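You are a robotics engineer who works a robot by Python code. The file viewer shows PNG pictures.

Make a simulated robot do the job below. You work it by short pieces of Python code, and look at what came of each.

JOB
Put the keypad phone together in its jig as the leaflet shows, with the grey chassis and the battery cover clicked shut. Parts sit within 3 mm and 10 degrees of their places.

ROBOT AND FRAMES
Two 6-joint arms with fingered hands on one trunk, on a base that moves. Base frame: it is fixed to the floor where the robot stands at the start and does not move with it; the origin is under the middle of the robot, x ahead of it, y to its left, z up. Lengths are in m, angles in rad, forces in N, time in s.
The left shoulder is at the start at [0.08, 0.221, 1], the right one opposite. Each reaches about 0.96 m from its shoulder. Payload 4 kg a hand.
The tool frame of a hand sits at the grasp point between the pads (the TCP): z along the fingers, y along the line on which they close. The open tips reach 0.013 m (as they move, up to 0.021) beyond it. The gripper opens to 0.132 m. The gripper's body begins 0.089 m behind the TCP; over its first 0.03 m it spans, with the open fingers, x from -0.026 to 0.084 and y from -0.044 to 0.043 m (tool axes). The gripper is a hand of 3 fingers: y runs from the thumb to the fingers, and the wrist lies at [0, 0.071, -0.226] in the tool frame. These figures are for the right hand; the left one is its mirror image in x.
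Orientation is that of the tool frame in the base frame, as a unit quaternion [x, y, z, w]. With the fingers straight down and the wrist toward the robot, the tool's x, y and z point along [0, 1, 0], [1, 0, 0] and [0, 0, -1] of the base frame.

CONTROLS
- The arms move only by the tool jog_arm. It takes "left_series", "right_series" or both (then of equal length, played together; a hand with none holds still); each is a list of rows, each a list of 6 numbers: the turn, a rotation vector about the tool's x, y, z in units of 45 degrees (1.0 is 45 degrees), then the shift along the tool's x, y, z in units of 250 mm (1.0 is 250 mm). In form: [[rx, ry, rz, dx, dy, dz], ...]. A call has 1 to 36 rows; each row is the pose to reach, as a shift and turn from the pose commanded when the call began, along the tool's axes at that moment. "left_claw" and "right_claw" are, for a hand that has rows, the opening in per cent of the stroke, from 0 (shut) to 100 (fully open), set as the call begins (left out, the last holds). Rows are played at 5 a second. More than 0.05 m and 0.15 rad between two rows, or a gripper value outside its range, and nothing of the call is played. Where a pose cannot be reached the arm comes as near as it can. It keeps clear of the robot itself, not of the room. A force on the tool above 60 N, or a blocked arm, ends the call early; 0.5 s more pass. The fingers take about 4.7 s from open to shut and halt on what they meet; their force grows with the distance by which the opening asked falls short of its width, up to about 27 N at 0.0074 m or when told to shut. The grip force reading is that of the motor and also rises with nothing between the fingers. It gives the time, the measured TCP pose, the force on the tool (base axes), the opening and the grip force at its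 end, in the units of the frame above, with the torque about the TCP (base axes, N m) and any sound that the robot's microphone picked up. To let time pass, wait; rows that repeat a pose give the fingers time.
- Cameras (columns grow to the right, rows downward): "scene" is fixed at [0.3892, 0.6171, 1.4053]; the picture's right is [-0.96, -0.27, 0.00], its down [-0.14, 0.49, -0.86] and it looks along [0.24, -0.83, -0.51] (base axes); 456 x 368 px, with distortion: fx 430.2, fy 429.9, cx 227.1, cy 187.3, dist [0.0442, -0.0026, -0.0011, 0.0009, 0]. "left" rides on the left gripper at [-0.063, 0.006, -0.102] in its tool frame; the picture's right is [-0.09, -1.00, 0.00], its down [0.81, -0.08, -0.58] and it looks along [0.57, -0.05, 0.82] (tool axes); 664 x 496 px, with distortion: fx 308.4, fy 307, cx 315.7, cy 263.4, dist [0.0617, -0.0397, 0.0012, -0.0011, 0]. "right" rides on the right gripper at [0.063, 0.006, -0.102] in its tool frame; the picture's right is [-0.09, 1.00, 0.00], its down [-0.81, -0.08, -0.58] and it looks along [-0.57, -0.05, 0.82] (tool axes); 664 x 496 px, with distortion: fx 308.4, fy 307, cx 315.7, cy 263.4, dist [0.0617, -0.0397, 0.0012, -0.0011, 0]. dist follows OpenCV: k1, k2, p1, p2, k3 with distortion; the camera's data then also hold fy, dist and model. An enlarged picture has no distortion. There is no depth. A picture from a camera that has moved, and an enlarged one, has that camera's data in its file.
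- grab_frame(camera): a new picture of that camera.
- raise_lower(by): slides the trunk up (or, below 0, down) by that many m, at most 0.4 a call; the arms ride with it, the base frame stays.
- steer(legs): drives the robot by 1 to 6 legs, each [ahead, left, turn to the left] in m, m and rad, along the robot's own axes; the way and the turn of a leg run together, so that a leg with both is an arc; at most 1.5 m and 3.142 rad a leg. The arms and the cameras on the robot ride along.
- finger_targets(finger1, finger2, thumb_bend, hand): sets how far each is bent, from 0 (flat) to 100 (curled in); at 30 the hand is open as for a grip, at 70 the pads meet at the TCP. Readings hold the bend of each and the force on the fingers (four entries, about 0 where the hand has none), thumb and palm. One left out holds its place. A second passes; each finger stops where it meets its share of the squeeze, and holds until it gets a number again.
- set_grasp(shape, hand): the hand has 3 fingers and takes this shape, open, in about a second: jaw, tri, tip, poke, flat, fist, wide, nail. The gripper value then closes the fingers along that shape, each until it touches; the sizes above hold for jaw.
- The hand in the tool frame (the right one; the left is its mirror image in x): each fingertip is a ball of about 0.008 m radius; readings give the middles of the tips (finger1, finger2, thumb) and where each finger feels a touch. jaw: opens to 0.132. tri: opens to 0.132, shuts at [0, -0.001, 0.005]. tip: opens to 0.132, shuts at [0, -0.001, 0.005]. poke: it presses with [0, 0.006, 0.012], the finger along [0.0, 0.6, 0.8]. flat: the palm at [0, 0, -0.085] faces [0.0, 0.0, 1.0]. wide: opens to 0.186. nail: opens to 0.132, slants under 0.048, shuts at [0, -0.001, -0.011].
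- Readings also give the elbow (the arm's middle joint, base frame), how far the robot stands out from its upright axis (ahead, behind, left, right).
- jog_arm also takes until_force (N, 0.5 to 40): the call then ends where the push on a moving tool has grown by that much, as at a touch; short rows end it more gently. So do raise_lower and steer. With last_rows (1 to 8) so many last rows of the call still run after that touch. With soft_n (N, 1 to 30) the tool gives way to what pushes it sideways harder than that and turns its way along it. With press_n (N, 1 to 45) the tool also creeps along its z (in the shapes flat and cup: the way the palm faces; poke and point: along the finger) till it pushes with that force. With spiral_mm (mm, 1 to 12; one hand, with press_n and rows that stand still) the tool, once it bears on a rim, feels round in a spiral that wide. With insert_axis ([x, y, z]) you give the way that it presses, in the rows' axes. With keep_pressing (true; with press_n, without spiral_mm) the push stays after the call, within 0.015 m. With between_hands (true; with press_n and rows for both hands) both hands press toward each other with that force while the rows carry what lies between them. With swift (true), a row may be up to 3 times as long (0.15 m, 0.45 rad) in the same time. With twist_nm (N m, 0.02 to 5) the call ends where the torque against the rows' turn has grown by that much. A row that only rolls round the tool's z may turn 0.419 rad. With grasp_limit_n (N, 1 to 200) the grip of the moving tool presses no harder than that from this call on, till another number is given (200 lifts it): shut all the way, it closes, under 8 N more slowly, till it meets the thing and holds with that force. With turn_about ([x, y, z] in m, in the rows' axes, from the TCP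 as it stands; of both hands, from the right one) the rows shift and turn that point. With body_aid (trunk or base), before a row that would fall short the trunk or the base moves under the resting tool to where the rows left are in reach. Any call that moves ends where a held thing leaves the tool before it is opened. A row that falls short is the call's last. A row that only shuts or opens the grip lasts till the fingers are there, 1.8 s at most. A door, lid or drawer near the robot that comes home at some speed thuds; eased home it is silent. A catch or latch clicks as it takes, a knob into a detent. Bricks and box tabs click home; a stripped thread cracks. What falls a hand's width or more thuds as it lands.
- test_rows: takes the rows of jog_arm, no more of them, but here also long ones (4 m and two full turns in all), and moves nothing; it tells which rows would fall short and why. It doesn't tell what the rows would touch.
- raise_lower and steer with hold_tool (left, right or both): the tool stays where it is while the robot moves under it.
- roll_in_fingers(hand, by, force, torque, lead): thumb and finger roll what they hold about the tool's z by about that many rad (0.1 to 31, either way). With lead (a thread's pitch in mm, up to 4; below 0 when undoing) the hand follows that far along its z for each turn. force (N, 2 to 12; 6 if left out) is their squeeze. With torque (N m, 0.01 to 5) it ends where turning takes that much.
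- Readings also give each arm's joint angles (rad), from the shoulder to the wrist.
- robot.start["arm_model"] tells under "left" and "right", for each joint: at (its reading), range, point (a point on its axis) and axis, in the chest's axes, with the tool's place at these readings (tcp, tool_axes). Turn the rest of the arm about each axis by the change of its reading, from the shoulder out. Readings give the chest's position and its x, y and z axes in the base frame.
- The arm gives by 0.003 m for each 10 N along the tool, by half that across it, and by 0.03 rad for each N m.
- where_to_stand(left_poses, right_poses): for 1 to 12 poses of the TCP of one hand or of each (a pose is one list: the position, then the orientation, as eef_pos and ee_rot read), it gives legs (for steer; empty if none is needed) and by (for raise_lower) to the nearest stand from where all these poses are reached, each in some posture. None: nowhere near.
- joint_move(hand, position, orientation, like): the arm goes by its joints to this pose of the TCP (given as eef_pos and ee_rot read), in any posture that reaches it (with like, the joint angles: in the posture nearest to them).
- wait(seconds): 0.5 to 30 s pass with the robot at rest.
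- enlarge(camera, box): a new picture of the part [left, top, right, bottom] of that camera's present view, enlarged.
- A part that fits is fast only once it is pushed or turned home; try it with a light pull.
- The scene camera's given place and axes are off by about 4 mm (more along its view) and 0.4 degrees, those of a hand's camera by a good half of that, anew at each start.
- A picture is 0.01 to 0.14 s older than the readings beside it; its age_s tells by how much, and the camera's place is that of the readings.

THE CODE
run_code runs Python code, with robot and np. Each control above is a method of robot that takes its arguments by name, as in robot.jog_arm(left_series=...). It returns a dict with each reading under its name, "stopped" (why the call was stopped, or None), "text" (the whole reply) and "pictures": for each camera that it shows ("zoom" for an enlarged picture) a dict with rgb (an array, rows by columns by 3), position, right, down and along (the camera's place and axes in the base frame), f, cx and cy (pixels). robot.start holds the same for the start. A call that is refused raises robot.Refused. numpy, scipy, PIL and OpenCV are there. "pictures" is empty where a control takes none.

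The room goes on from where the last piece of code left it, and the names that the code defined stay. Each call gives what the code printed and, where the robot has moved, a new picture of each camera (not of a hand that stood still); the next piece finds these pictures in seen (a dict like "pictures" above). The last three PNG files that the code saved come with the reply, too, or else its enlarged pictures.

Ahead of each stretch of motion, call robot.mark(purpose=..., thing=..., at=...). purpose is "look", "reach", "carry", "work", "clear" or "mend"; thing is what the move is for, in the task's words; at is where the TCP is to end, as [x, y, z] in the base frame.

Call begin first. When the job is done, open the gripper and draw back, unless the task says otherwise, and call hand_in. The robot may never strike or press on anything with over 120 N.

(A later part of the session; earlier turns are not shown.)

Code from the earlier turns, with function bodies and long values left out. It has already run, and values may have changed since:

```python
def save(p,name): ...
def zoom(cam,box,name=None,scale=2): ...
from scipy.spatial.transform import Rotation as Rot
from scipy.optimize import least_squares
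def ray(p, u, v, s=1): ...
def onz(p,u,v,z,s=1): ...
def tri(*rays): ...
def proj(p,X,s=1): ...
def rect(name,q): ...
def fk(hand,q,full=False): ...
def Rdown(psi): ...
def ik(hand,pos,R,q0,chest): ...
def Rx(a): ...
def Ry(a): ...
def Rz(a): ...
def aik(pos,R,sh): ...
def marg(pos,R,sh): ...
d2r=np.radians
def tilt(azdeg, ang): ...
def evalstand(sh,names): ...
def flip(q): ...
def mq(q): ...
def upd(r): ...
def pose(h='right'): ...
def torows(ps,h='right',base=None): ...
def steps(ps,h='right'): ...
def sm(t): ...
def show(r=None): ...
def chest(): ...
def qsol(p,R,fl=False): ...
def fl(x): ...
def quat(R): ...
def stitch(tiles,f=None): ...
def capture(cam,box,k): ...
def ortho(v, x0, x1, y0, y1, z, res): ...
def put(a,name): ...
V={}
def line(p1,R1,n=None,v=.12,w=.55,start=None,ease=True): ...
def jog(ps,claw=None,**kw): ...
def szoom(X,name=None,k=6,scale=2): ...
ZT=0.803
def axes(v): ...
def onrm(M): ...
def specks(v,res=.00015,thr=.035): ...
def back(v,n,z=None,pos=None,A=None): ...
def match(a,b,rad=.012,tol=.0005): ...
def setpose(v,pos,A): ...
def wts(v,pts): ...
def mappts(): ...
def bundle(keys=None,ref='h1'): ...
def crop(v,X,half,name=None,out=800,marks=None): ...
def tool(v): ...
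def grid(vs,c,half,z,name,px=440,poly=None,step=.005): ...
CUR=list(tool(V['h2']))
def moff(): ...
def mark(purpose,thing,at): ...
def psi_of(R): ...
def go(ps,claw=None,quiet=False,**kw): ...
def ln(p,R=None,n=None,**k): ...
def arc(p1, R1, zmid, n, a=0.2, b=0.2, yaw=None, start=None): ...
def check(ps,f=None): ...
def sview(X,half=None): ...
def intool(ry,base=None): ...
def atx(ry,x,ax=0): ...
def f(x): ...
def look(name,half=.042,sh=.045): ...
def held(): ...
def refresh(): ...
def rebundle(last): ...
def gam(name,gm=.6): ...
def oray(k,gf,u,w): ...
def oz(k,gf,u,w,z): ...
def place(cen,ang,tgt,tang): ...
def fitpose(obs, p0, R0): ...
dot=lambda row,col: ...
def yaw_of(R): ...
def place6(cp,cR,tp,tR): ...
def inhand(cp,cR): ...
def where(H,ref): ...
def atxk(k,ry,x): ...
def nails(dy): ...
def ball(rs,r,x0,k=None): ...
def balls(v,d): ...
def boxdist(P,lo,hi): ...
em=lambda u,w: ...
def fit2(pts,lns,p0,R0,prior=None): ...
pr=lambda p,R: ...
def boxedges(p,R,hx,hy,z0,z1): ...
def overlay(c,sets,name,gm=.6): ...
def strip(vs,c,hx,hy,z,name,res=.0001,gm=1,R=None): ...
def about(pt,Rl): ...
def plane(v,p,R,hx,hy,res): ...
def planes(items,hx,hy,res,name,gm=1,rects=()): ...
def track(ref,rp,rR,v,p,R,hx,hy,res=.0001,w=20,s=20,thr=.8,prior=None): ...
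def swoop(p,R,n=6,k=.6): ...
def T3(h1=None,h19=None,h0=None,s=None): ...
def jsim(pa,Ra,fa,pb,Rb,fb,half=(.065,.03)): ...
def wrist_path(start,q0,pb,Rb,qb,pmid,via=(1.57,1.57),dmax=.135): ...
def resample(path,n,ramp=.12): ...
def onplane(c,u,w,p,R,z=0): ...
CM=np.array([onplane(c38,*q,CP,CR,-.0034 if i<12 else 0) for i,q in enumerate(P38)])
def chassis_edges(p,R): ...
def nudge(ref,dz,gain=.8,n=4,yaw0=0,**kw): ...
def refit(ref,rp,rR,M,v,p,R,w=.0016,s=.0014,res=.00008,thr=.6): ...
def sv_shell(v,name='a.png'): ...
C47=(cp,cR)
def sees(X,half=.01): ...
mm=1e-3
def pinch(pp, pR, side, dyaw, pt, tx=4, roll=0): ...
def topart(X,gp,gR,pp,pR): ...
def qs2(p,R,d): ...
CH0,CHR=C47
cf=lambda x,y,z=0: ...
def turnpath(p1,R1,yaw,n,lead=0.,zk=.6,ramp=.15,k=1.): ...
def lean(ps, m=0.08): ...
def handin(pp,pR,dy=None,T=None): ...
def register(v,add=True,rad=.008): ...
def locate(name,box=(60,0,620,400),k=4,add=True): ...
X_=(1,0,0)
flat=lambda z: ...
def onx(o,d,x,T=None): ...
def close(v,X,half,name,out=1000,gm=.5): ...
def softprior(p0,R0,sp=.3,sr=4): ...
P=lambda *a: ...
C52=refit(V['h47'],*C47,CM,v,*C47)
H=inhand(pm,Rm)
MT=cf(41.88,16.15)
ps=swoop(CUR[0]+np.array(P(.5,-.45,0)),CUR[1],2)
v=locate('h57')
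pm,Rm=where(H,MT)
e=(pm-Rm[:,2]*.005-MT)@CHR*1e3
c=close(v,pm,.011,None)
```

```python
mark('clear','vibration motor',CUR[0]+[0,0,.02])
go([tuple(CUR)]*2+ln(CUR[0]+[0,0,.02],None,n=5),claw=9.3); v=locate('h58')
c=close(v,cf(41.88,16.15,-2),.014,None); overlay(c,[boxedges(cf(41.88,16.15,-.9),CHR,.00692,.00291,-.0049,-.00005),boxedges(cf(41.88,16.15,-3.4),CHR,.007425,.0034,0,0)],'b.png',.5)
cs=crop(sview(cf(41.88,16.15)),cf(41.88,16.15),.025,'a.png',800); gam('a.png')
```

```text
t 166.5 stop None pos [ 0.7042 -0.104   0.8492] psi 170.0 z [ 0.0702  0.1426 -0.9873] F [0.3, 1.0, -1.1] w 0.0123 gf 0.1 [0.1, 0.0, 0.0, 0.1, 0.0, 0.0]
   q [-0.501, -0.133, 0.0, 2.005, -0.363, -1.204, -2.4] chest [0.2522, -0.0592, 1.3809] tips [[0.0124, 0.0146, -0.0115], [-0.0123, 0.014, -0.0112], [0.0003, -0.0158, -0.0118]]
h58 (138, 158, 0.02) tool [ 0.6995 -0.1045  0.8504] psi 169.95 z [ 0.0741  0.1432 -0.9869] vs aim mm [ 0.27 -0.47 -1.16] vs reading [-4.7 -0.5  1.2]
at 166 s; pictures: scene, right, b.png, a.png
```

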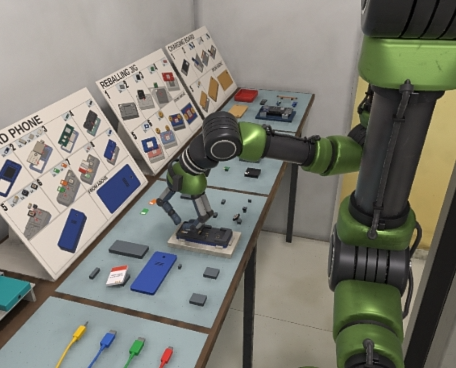

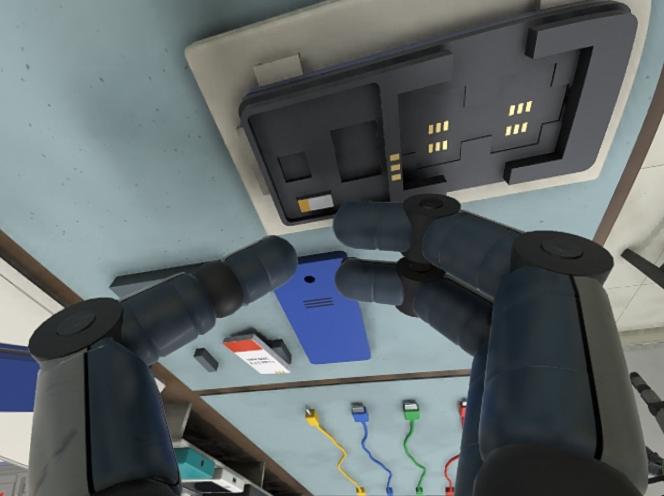

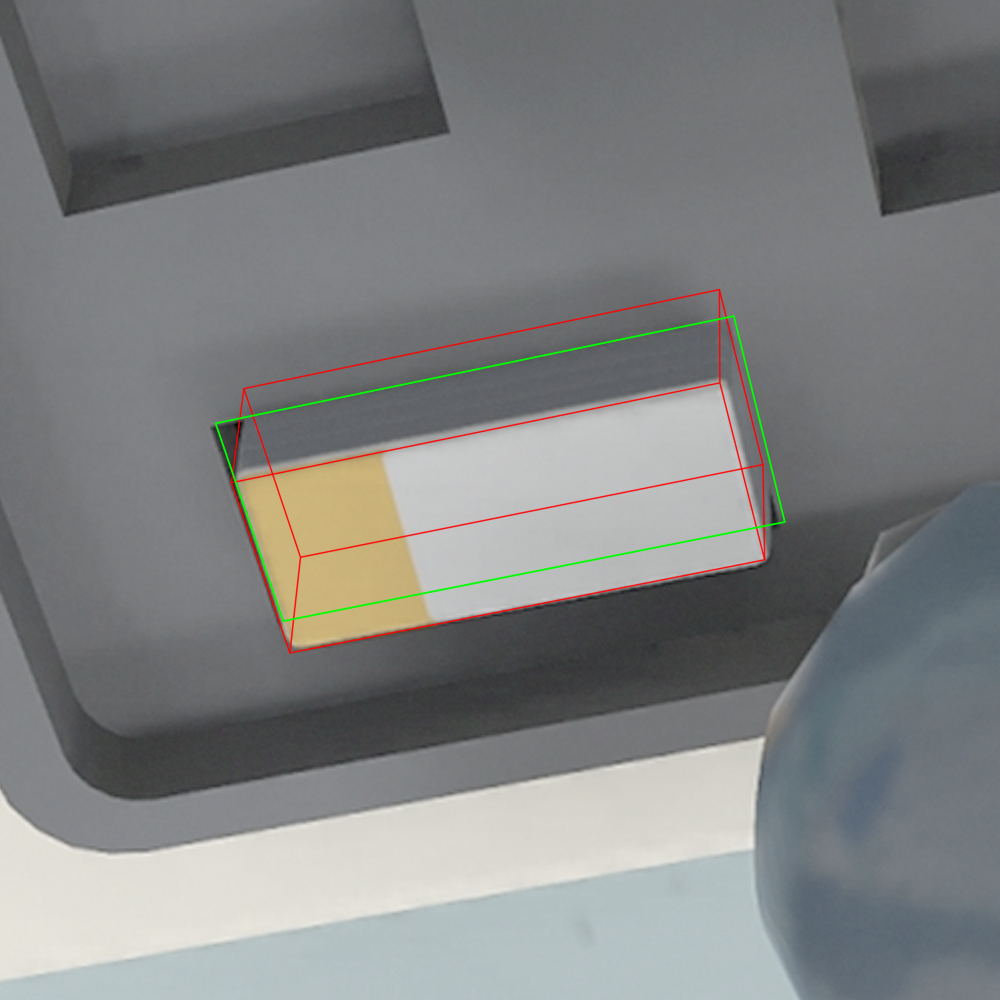

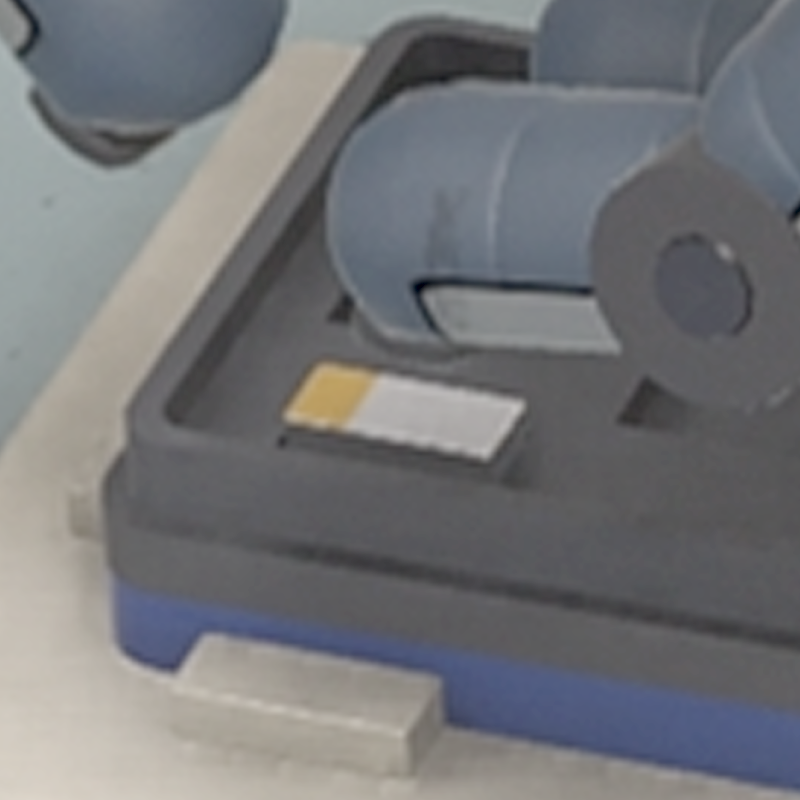

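```python
Xc=np.array([.5985,-.269,.814])
k1=crop(V['h2'],Xc,.014,'a.png',800); gam('a.png',.55)
k2=crop(V['h21'],Xc,.014,'b.png',800); gam('b.png',.55)
k3=crop(V['h46'],Xc,.014,'c.png',800); gam('c.png',.55)
```

```text
at 166 s; pictures: a.png, b.png, c.png
```

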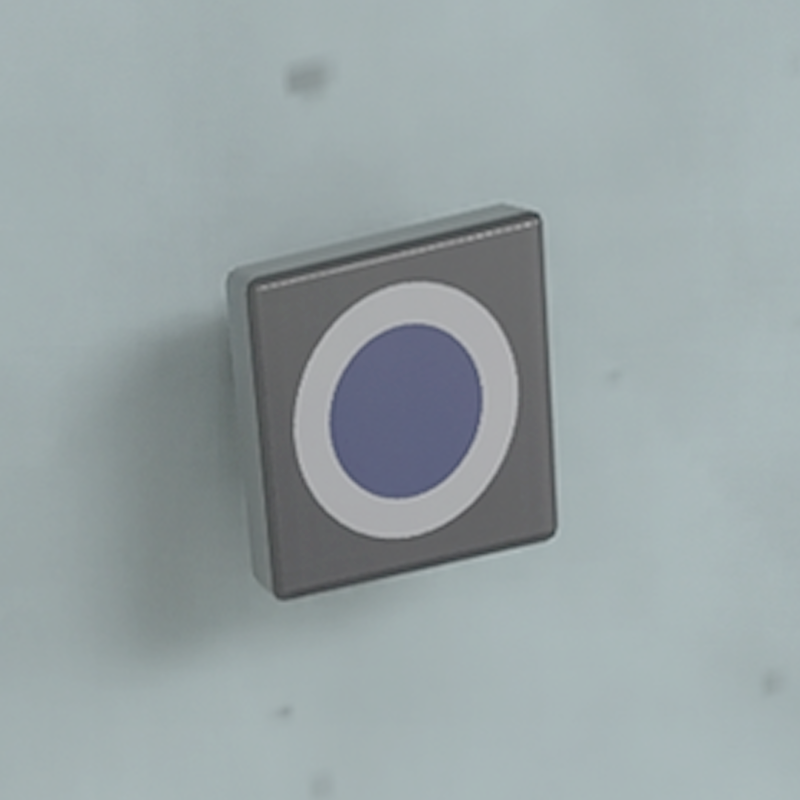

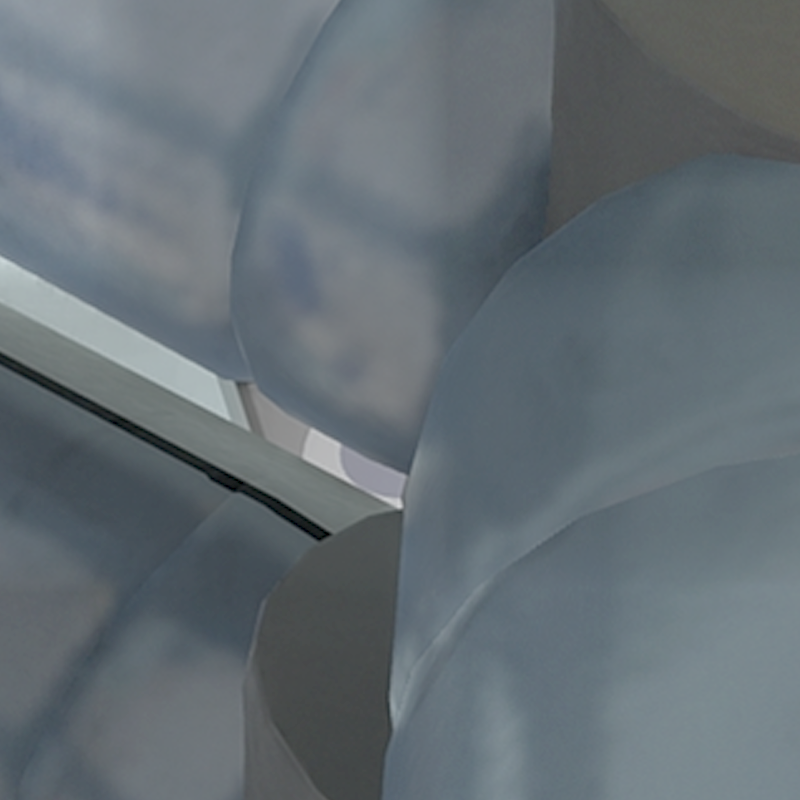

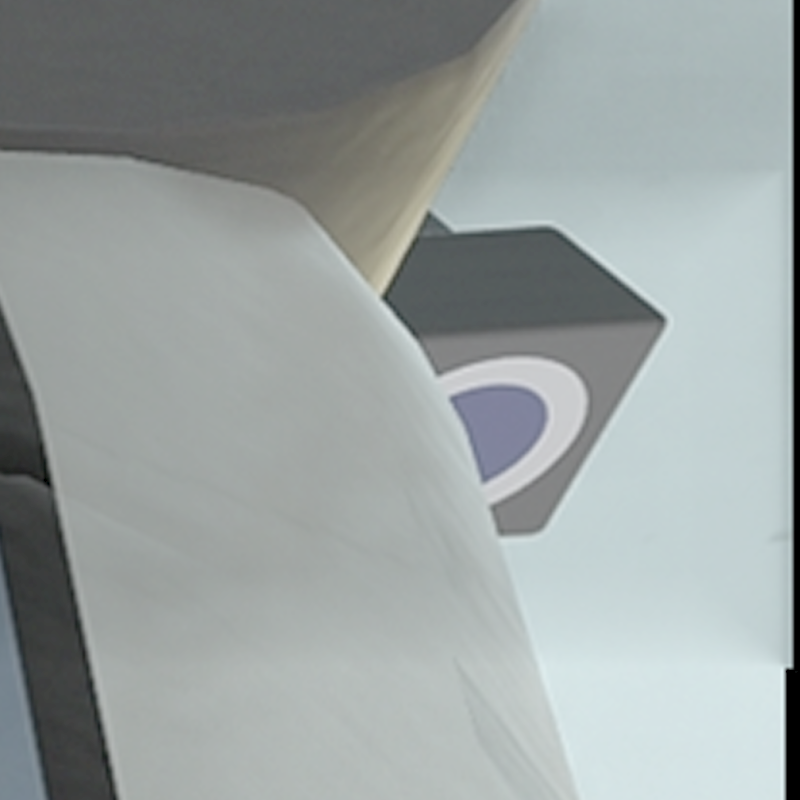

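```python
def autocorr(c,px,p,R,hx,hy,zs):
    out=[]
    for q,z in zip(px,zs):
        M=[np.array([i*hx,j*hy,z])*mm for i in(1,-1) for j in(1,-1)]
        m=min(M,key=lambda m:np.linalg.norm(proj(c,p+R@m)[0]-q)); out.append((m,ray(c,*q)))
    return out
p0=np.array([.5985,-.269,.8165]); R0=np.eye(3)
ob=autocorr(k1,[(247,281),(542,211),(558,537),(276,602),(225,271),(504,202)],p0,R0,5,5,[0]*4+[-5.5]*2)+autocorr(k3,[(670,321),(543,534),(553,224)],p0,R0,5,5,[0,0,-5.5])
print([np.round(o[0]*1e3,1).tolist() for o in ob])
KP,KR=fit2(ob,[],p0,R0,prior=lambda p,R:R[:2,2]*.1)
for h in (4.5,5,5.5,6): print(h,onplane(k3,553,224,KP,KR,-h*mm)*1e3)
k4=crop(sview(Xc),Xc,.02,None,800); overlay(k4,[boxedges(KP,KR,.005,.005,-.005,0)],'a.png')
gp,gR=pinch(KP,KR,180,-10,(5.8,-1.2,-4.7),5,-3); handin(KP,KR,17.5,T=(gp,gR)); handin(KP,KR,30,T=(gp,gR))
```

```text
[[-5.0, -5.0, 0.0], [-5.0, 5.0, 0.0], [5.0, 5.0, 0.0], [5.0, -5.0, 0.0], [-5.0, -5.0, -5.5], [-5.0, 5.0, -5.5], [5.0, -5.0, 0.0], [-5.0, -5.0, 0.0], [5.0, -5.0, -5.5]]
pose [ 0.5986 -0.2693  0.8163] yaw -1.28 normal [-0.0001  0.0001  1.    ] res [0.07 0.09 0.08 0.08 0.12 0.17 0.14 0.15 0.19] [-0.01  0.01] sd [0.02 0.02 0.03 0.03 0.03 0.16]
4.5 [ 5.6455 -4.0471 -4.5   ]
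5 [ 5.1952 -4.6154 -5.    ]
5.5 [ 4.745  -5.1837 -5.5   ]
6 [ 4.2947 -5.752  -6.    ]
balls [[-10.8, -4.7, 5.2], [-8.0, 19.1, 7.2], [7.6, 4.1, 8.8]] f1 [[-3.6, -0.7, -1.1], [-5.2, -10.2, -1.6]] f2 [[-2.4, 13.6, 0.4], [-0.7, 23.1, 0.9]] th [[5.1, 0.2, -1.4], [6.8, 9.6, -0.9]]
balls [[-17.0, -3.5, 4.5], [-13.7, 20.2, 6.4], [14.0, 3.0, 9.1]] f1 [[-10.1, 0.5, -2.1], [-11.8, -9.0, -2.6]] f2 [[-8.5, 14.8, -0.7], [-6.8, 24.2, -0.2]] th [[12.1, -1.0, -1.3], [13.8, 8.4, -0.8]]
at 166 s; pictures: a.png
```

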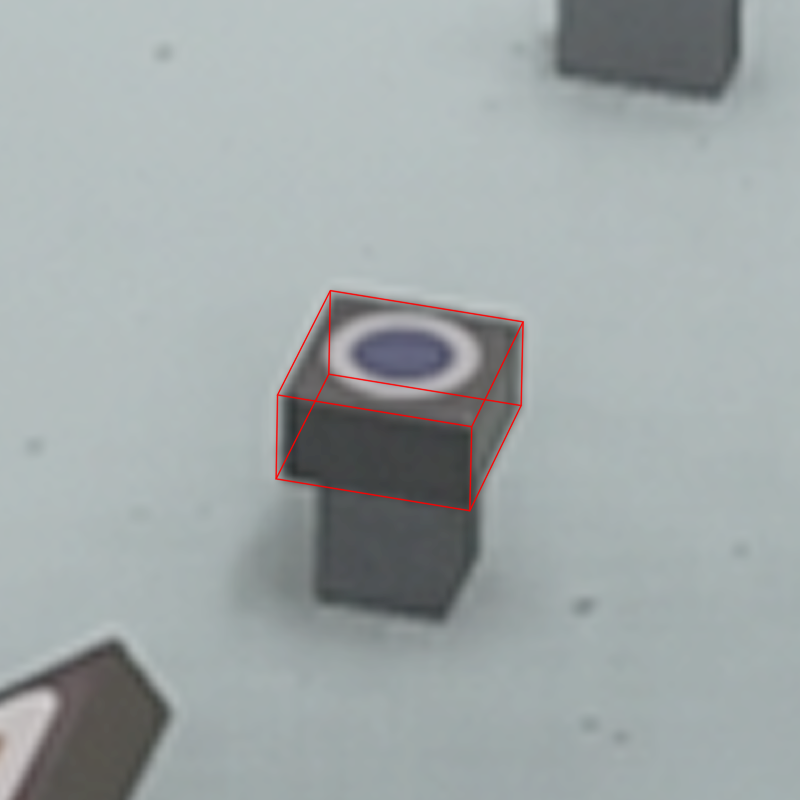

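```python
KP[2]=.8162
gp,gR=pinch(KP,KR,180,-11,(5.8,-1.2,-4.9),5,-3)
ps=arc(gp+[0,0,.008],gR,.851,15,a=.01,b=.22)
print(np.round([p for p,R in ps],3)[::2])
if check(ps):
    mark('reach','camera module',gp)
    go(ps); v=look('h59',.03,.035); handin(KP,KR); overlay(v['ch'],[boxedges(KP,KR,.005,.005,-.005,0)],'b.png')
```

```text
[[ 0.698 -0.107  0.851]
 [ 0.687 -0.125  0.851]
 [ 0.667 -0.156  0.851]
 [ 0.644 -0.192  0.851]
 [ 0.622 -0.227  0.85 ]
 [ 0.606 -0.253  0.84 ]
 [ 0.599 -0.263  0.826]
 [ 0.599 -0.263  0.82 ]]
step 0.022 0.014 margins [0.55, 0.53, 0.5, 0.47, 0.43, 0.4, 0.36, 0.33, 0.31, 0.3, 0.3, 0.3, 0.29, 0.3, 0.3, 0.3] [-0.1357 -0.5451  0.      2.2207 -0.2576 -0.9407 -2.6988]
every row is in reach
t 169.8 stop None pos [ 0.6019 -0.2612  0.8206] psi 167.4 z [ 0.0861  0.0332 -0.9957] F [0.2, 0.7, 0.9] w 0.0123 gf 0.1 [0.1, 0.0, 0.0, 0.0, 0.0, 0.0]
   q [-0.143, -0.536, 0.0, 2.22, -0.262, -0.949, -2.69] chest [0.2516, -0.061, 1.3802] tips [[0.0124, 0.0146, -0.0115], [-0.0123, 0.014, -0.0112], [0.0003, -0.0158, -0.0118]]
h59 (80, 117, 0.027) tool [ 0.5986 -0.2624  0.821 ] psi 167.29 z [ 0.0869  0.0342 -0.9956] vs aim mm [-0.44  0.75  1.51] vs reading [-3.3 -1.2  0.4]
balls [[-17.8, -2.4, 13.8], [-13.9, 21.2, 15.8], [13.8, 3.4, 18.4]] f1 [[-10.8, 1.5, 7.1], [-12.7, -7.9, 6.6]] f2 [[-8.8, 15.7, 8.6], [-7.0, 25.1, 9.1]] th [[11.8, -0.6, 8.0], [13.7, 8.8, 8.5]]
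at 170 s; pictures: scene, right, a.png, b.png
```

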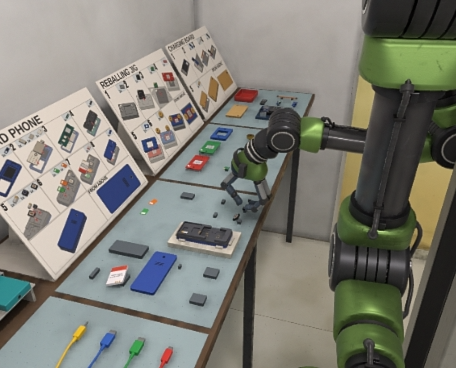

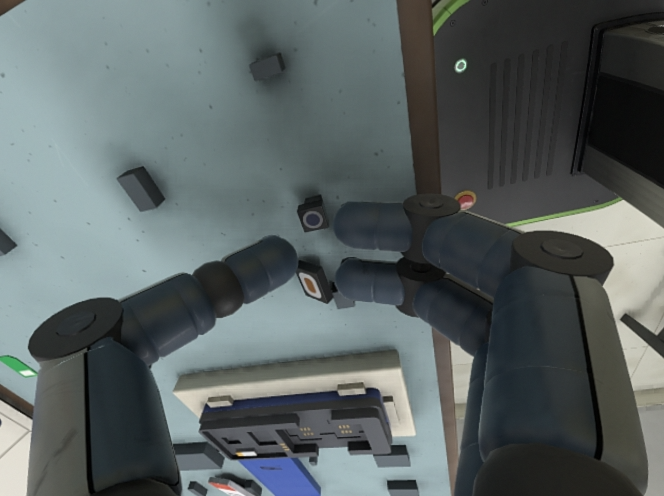

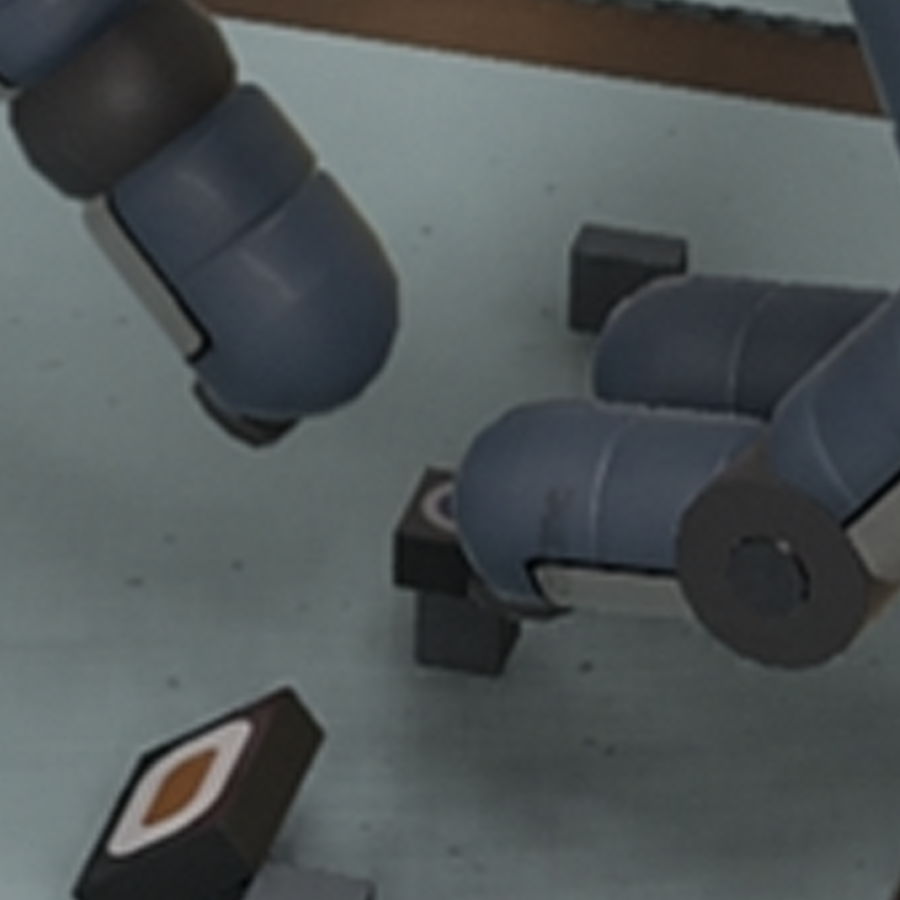

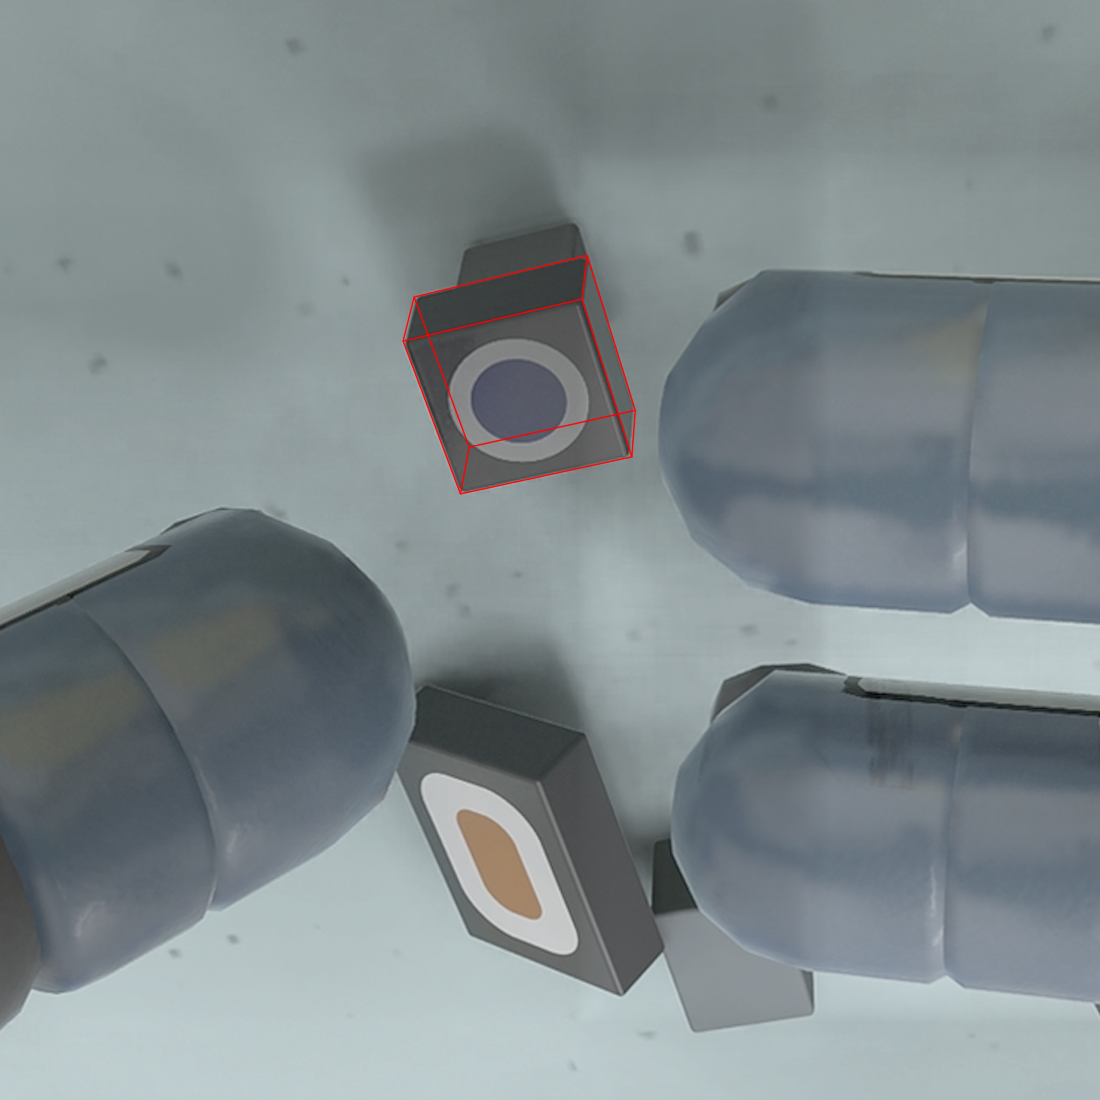

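```python
ch,cs=v['ch'],v['cs']
so=[((-1,-1,0),ray(ch,540,781)),((-1,1,0),ray(ch,622,996)),((1,1,0),ray(ch,467,933)),((-1,-1,-1),ray(ch,584,733)),((-1,1,-1),ray(ch,663,946)),((1,-1,-1),ray(ch,427,686)),
((-1,-1,0),ray(cs,290,686)),((1,-1,0),ray(cs,143,753)),((1,1,0),ray(cs,74,893)),((-1,1,0),ray(cs,222,823)),((-1,-1,-1),ray(cs,326,735))]
def fitbox(so,p0,R0,d0):
    def f(x):
        R=Rot.from_rotvec(x[3:6]).as_matrix()@R0
        return np.concatenate([np.cross(x[:3]+R@(np.array(m)*x[6:])-o,d) for m,(o,d) in so])*1e3
    s=least_squares(f,np.r_[p0,0,0,0,np.array(d0)*mm],x_scale=1e-3); R=Rot.from_rotvec(s.x[3:6]).as_matrix()@R0
    print(s.x[:3],'dims',s.x[6:]*1e3,'yaw %.1f'%yaw_of(R),'n',R[:,2],'y',R[:,1],'tilt %.1f'%np.degrees(np.arccos(R[2,2])),np.round(np.linalg.norm(s.fun.reshape(-1,3),axis=1),2)); return s.x[:3],R,s.x[6:]
SP,SR,SD=fitbox(so,[.611,-.234,.812],tilt(0,37),[7.5,10,4.5])
for i in(1,-1):
    for j in(1,-1): print([np.round(SP+SR@(np.array([i,j,k])*SD),4) for k in(0,-1)])
print('block',[np.round(onz(ch,*q,ZT+.008),4) for q in((652,913),(693,1032),(814,1013))])
gp,gR=pinch(KP,KR,180,-11,(5.8,-1.2,-4.9),5,-3)
for dy in (30,17.5,12): handin(SP,SR,dy,T=(gp,gR))
```

```text
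[ 0.6123 -0.2328  0.8112] dims [7.2902 9.7502 4.8463] yaw -1.3 n [ 0.5875 -0.0099  0.8092] y [ 0.0203  0.9998 -0.0025] tilt 36.0 [0.08 0.13 0.17 0.12 0.07 0.06 0.03 0.05 0.2  0.06 0.07]
[array([ 0.6184, -0.2232,  0.8069]), array([ 0.6155, -0.2232,  0.803 ])]
[array([ 0.618 , -0.2427,  0.8069]), array([ 0.6151, -0.2427,  0.803 ])]
[array([ 0.6066, -0.223 ,  0.8155]), array([ 0.6037, -0.2229,  0.8115])]
[array([ 0.6062, -0.2425,  0.8155]), array([ 0.6033, -0.2424,  0.8116])]
block [array([ 0.6038, -0.2257,  0.811 ]), array([ 0.6042, -0.2137,  0.811 ]), array([ 0.5954, -0.2136,  0.811 ])]
balls [[-29.7, -39.9, -10.2], [-27.8, -16.3, -6.3], [-7.2, -34.0, 11.8]] f1 [[-20.2, -36.0, -11.5], [-21.4, -45.4, -13.0]] f2 [[-19.5, -21.8, -9.1], [-18.3, -12.4, -7.6]] th [[-2.7, -38.0, 2.3], [-1.5, -28.6, 3.8]]
balls [[-25.1, -41.2, -6.0], [-23.6, -17.4, -2.4], [-12.2, -32.8, 7.9]] f1 [[-15.5, -37.4, -6.8], [-16.7, -46.8, -8.3]] f2 [[-15.2, -23.0, -4.7], [-14.0, -13.6, -3.2]] th [[-8.3, -36.6, -2.0], [-7.1, -27.2, -0.4]]
balls [[-23.1, -41.7, -4.1], [-21.8, -17.9, -0.7], [-14.4, -32.2, 6.2]] f1 [[-13.5, -38.0, -4.7], [-14.7, -47.4, -6.2]] f2 [[-13.4, -23.6, -2.8], [-12.2, -14.2, -1.2]] th [[-10.7, -36.0, -3.8], [-9.5, -26.6, -2.3]]
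at 170 s; pictures: none, as the robot has not moved
```

```python
go(swoop(gp,gR,5),quiet=True); v=locate('h60'); h=inhand(KP,KR)[0]*1e3; print(h); handin(KP,KR,17.5)
if abs(h[0]-5.8)<1.2 and abs(h[1]+1.2)<1 and -5.5<h[2]<-4.4:
    go([tuple(CUR)]*4,claw=0,grasp_limit_n=3); v=look('h61',.025,.025)
    overlay(v['ch'],[boxedges(KP,KR,.005,.005,-.005,0)],'b.png')
```

```text
h60 (78, 88, 0.027) tool [ 0.5986 -0.2632  0.8119] psi 167.30 z [ 0.0867  0.034  -0.9956] vs aim mm [-0.51 -0.01  0.39] vs reading [-3.1 -0.8  1.6]
[ 5.6981 -1.6837 -4.4665]
balls [[-11.4, -4.5, 5.4], [-8.1, 19.3, 7.4], [7.2, 3.9, 9.0]] f1 [[-4.1, -0.7, -0.9], [-6.0, -10.1, -1.4]] f2 [[-2.6, 13.7, 0.6], [-0.8, 23.1, 1.1]] th [[4.6, 0.1, -1.2], [6.4, 9.5, -0.7]]
t 172.4 stop None pos [ 0.6032 -0.2635  0.8122] psi 167.4 z [ 0.0861  0.0332 -0.9957] F [0.6, -0.1, 2.1] w 0.0 gf 2.7 [3.8, 0.0, 0.0, 0.1, 4.5, 0.1]
   q [-0.136, -0.536, 0.0, 2.192, -0.262, -0.922, -2.69] chest [0.2515, -0.0609, 1.3802] tips [[0.0122, 0.0088, -0.0103], [-0.0123, 0.0042, -0.0119], [0.0008, -0.0085, -0.0117]]
   >> right_mean force: [0.0, -0.04, 0.84]
   >> right_touch: [[0.0072, 0.0044, -0.0022], -, [0.0039, -0.0055, -0.0021]]
h61 (72, 78, 0.025) tool [ 0.5986 -0.2638  0.8118] psi 167.28 z [ 0.0875  0.0336 -0.9956] vs aim mm [-0.01 -0.65 -0.07] vs reading [-4.6 -0.3 -0.4]
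at 172 s; pictures: scene, right, a.png, b.png
```

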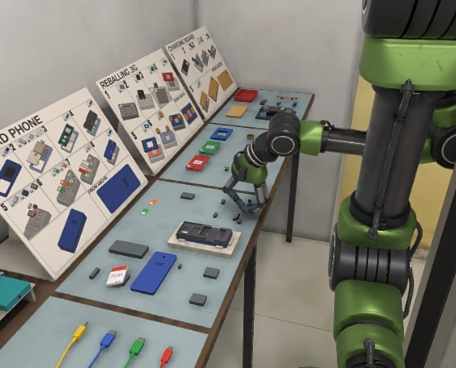

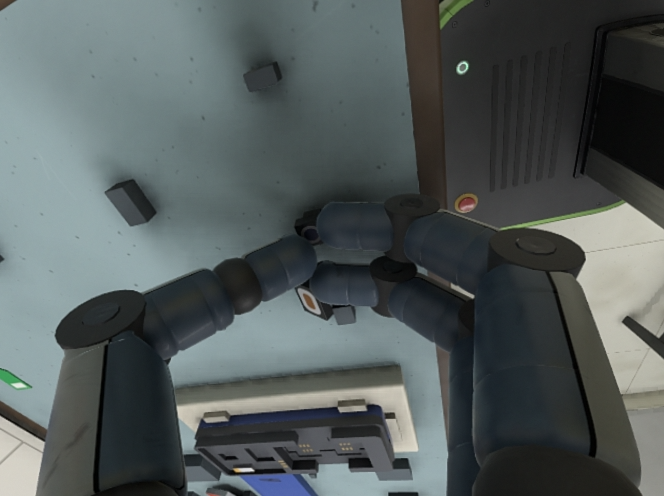

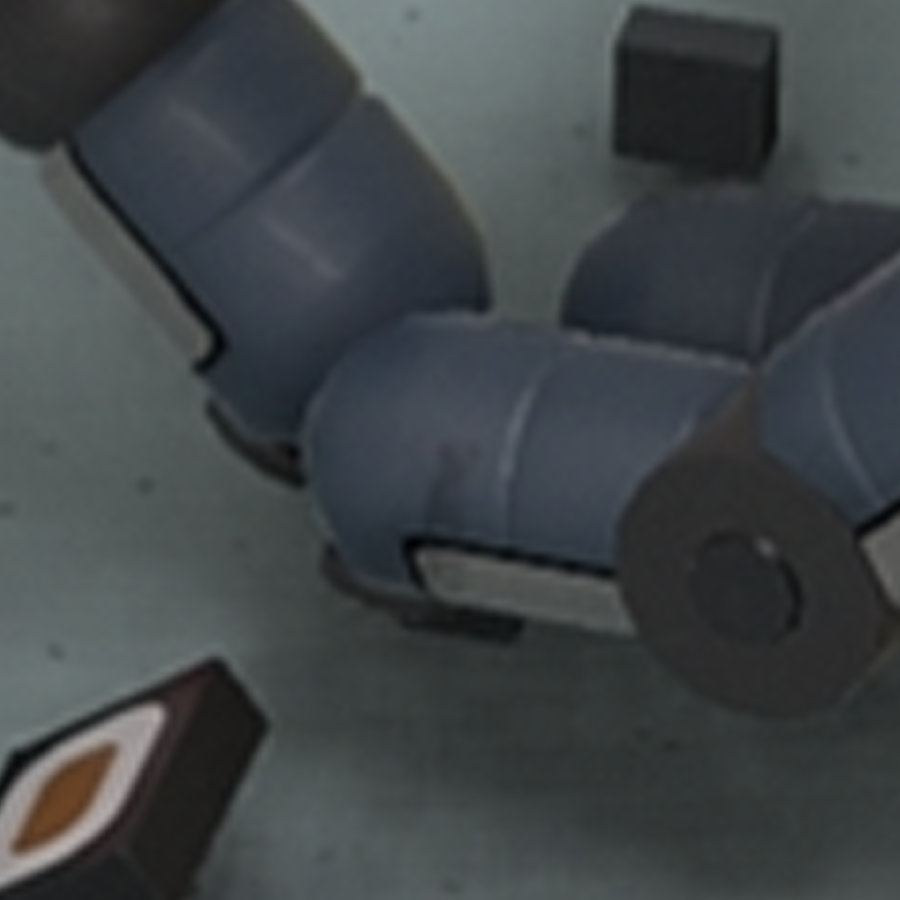

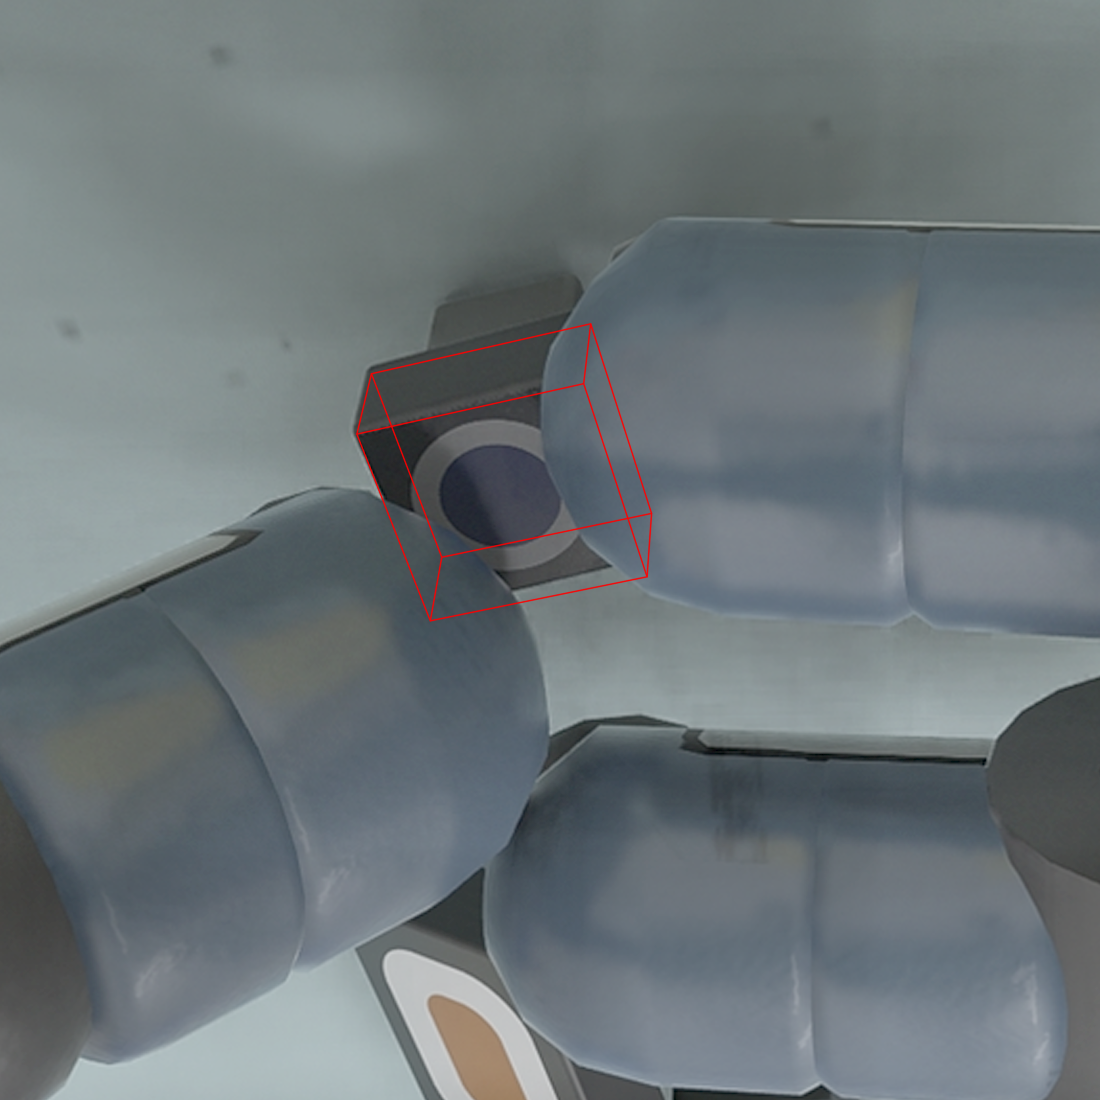

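```python
c=v['ch']; Y_=(0,1,0)
kp,kR=fit2([(P(4.9,-4.9,-.1),ray(c,353,431)),(P(4.9,-4.9,-4.9),ray(c,369,367))],[(P(0,-4.9,-.1),X_,ray(c,540,383)),(P(0,-4.9,-4.9),X_,ray(c,565,312)),(P(0,4.9,-.1),X_,ray(c,515,591)),(P(0,4.9,-.1),X_,ray(c,608,567)),(P(4.95,0,-.1),Y_,ray(c,382,496))],KP,KR,prior=lambda p,R:np.r_[R[:2,2]*.003,(p[2]-KP[2])*.5])
H=inhand(kp,kR); print(H[0]*1e3)
C58=refit(V['h52'],*C52,CM,V['h58'],*C52); CH0=C47[0]+(C58[0]-C52[0])*[1,1,0]; CHR=Rz(d2r(yaw_of(C58[1])))@Rz(d2r(-yaw_of(C47[1])))@C47[1]
KT=cf(45.86,.15)
tp,tR=place6(kp,kR,KT+[0,0,.009],CHR)
ps=arc(tp,tR,.852,17,a=.2,b=.15)
print(np.round([p for p,R in ps],3)[::2])
if check(ps):
    mark('carry','camera module',tp-[0,0,.009])
    r=go(ps)
    v=look('h62',.025,.025); p_,R_=where(H,KT)
    c=close(v,p_,.011,None); overlay(c,[boxedges(p_,R_,.0049,.0049,-.0049,-.0001),boxedges(cf(45.86,.15,-3.4),CHR,.0054,.0054,0,0)],'b.png',.45)
```

```text
pose [ 0.5985 -0.2698  0.8163] yaw 1.80 normal [0.0196 0.0299 0.9994] res [0.03 0.1 ] [-0.08  0.15 -0.1  -0.03  0.04  0.06  0.09  0.04] sd [0.05 0.06 0.1  0.46 0.66 0.5 ]
[ 5.6276 -1.5982 -4.6158]
refit n 16 res 0.009 off [ 0.02  0.08 12.51] yaw 0.28 [-0.0041  0.0016  1.    ]
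[[ 0.599 -0.264  0.814]
 [ 0.6   -0.262  0.828]
 [ 0.612 -0.246  0.845]
 [ 0.631 -0.219  0.852]
 [ 0.654 -0.188  0.852]
 [ 0.676 -0.157  0.852]
 [ 0.694 -0.133  0.85 ]
 [ 0.703 -0.121  0.843]
 [ 0.704 -0.12   0.839]]
step 0.020 0.007 margins [0.32, 0.32, 0.3, 0.32, 0.39, 0.46, 0.53, 0.58, 0.6, 0.6] [-0.5382 -0.1358  0.      1.9682 -0.5247 -1.2287 -2.2807]
every row is in reach
t 176.3 stop None pos [ 0.7079 -0.1174  0.8366] psi 164.7 z [ 0.1109  0.0523 -0.9925] F [-0.5, -0.3, 0.5] w 0.0 gf 2.8 [3.9, 0.0, 0.1, 0.0, 4.1, 0.1]
   q [-0.536, -0.131, 0.0, 1.958, -0.522, -1.22, -2.286] chest [0.2531, -0.0603, 1.3823] tips [[0.0122, 0.0088, -0.0103], [-0.0123, 0.0042, -0.0119], [-0.0002, -0.009, -0.0105]]
   >> right_touch: [[0.0072, 0.0031, -0.0013], -, [0.005, -0.0056, -0.0013]]
h62 (122, 171, 0.023) tool [ 0.704  -0.1191  0.8369] psi 164.65 z [ 0.1124  0.0542 -0.9922] vs aim mm [ 0.38  0.93 -1.85] vs reading [-3.9 -1.7  0.3]
part off mm [0.4  0.95 7.16] yaw off 0.59 normal [-0.0027  0.0044  1.    ]
at 176 s; pictures: scene, right, a.png, b.png
```

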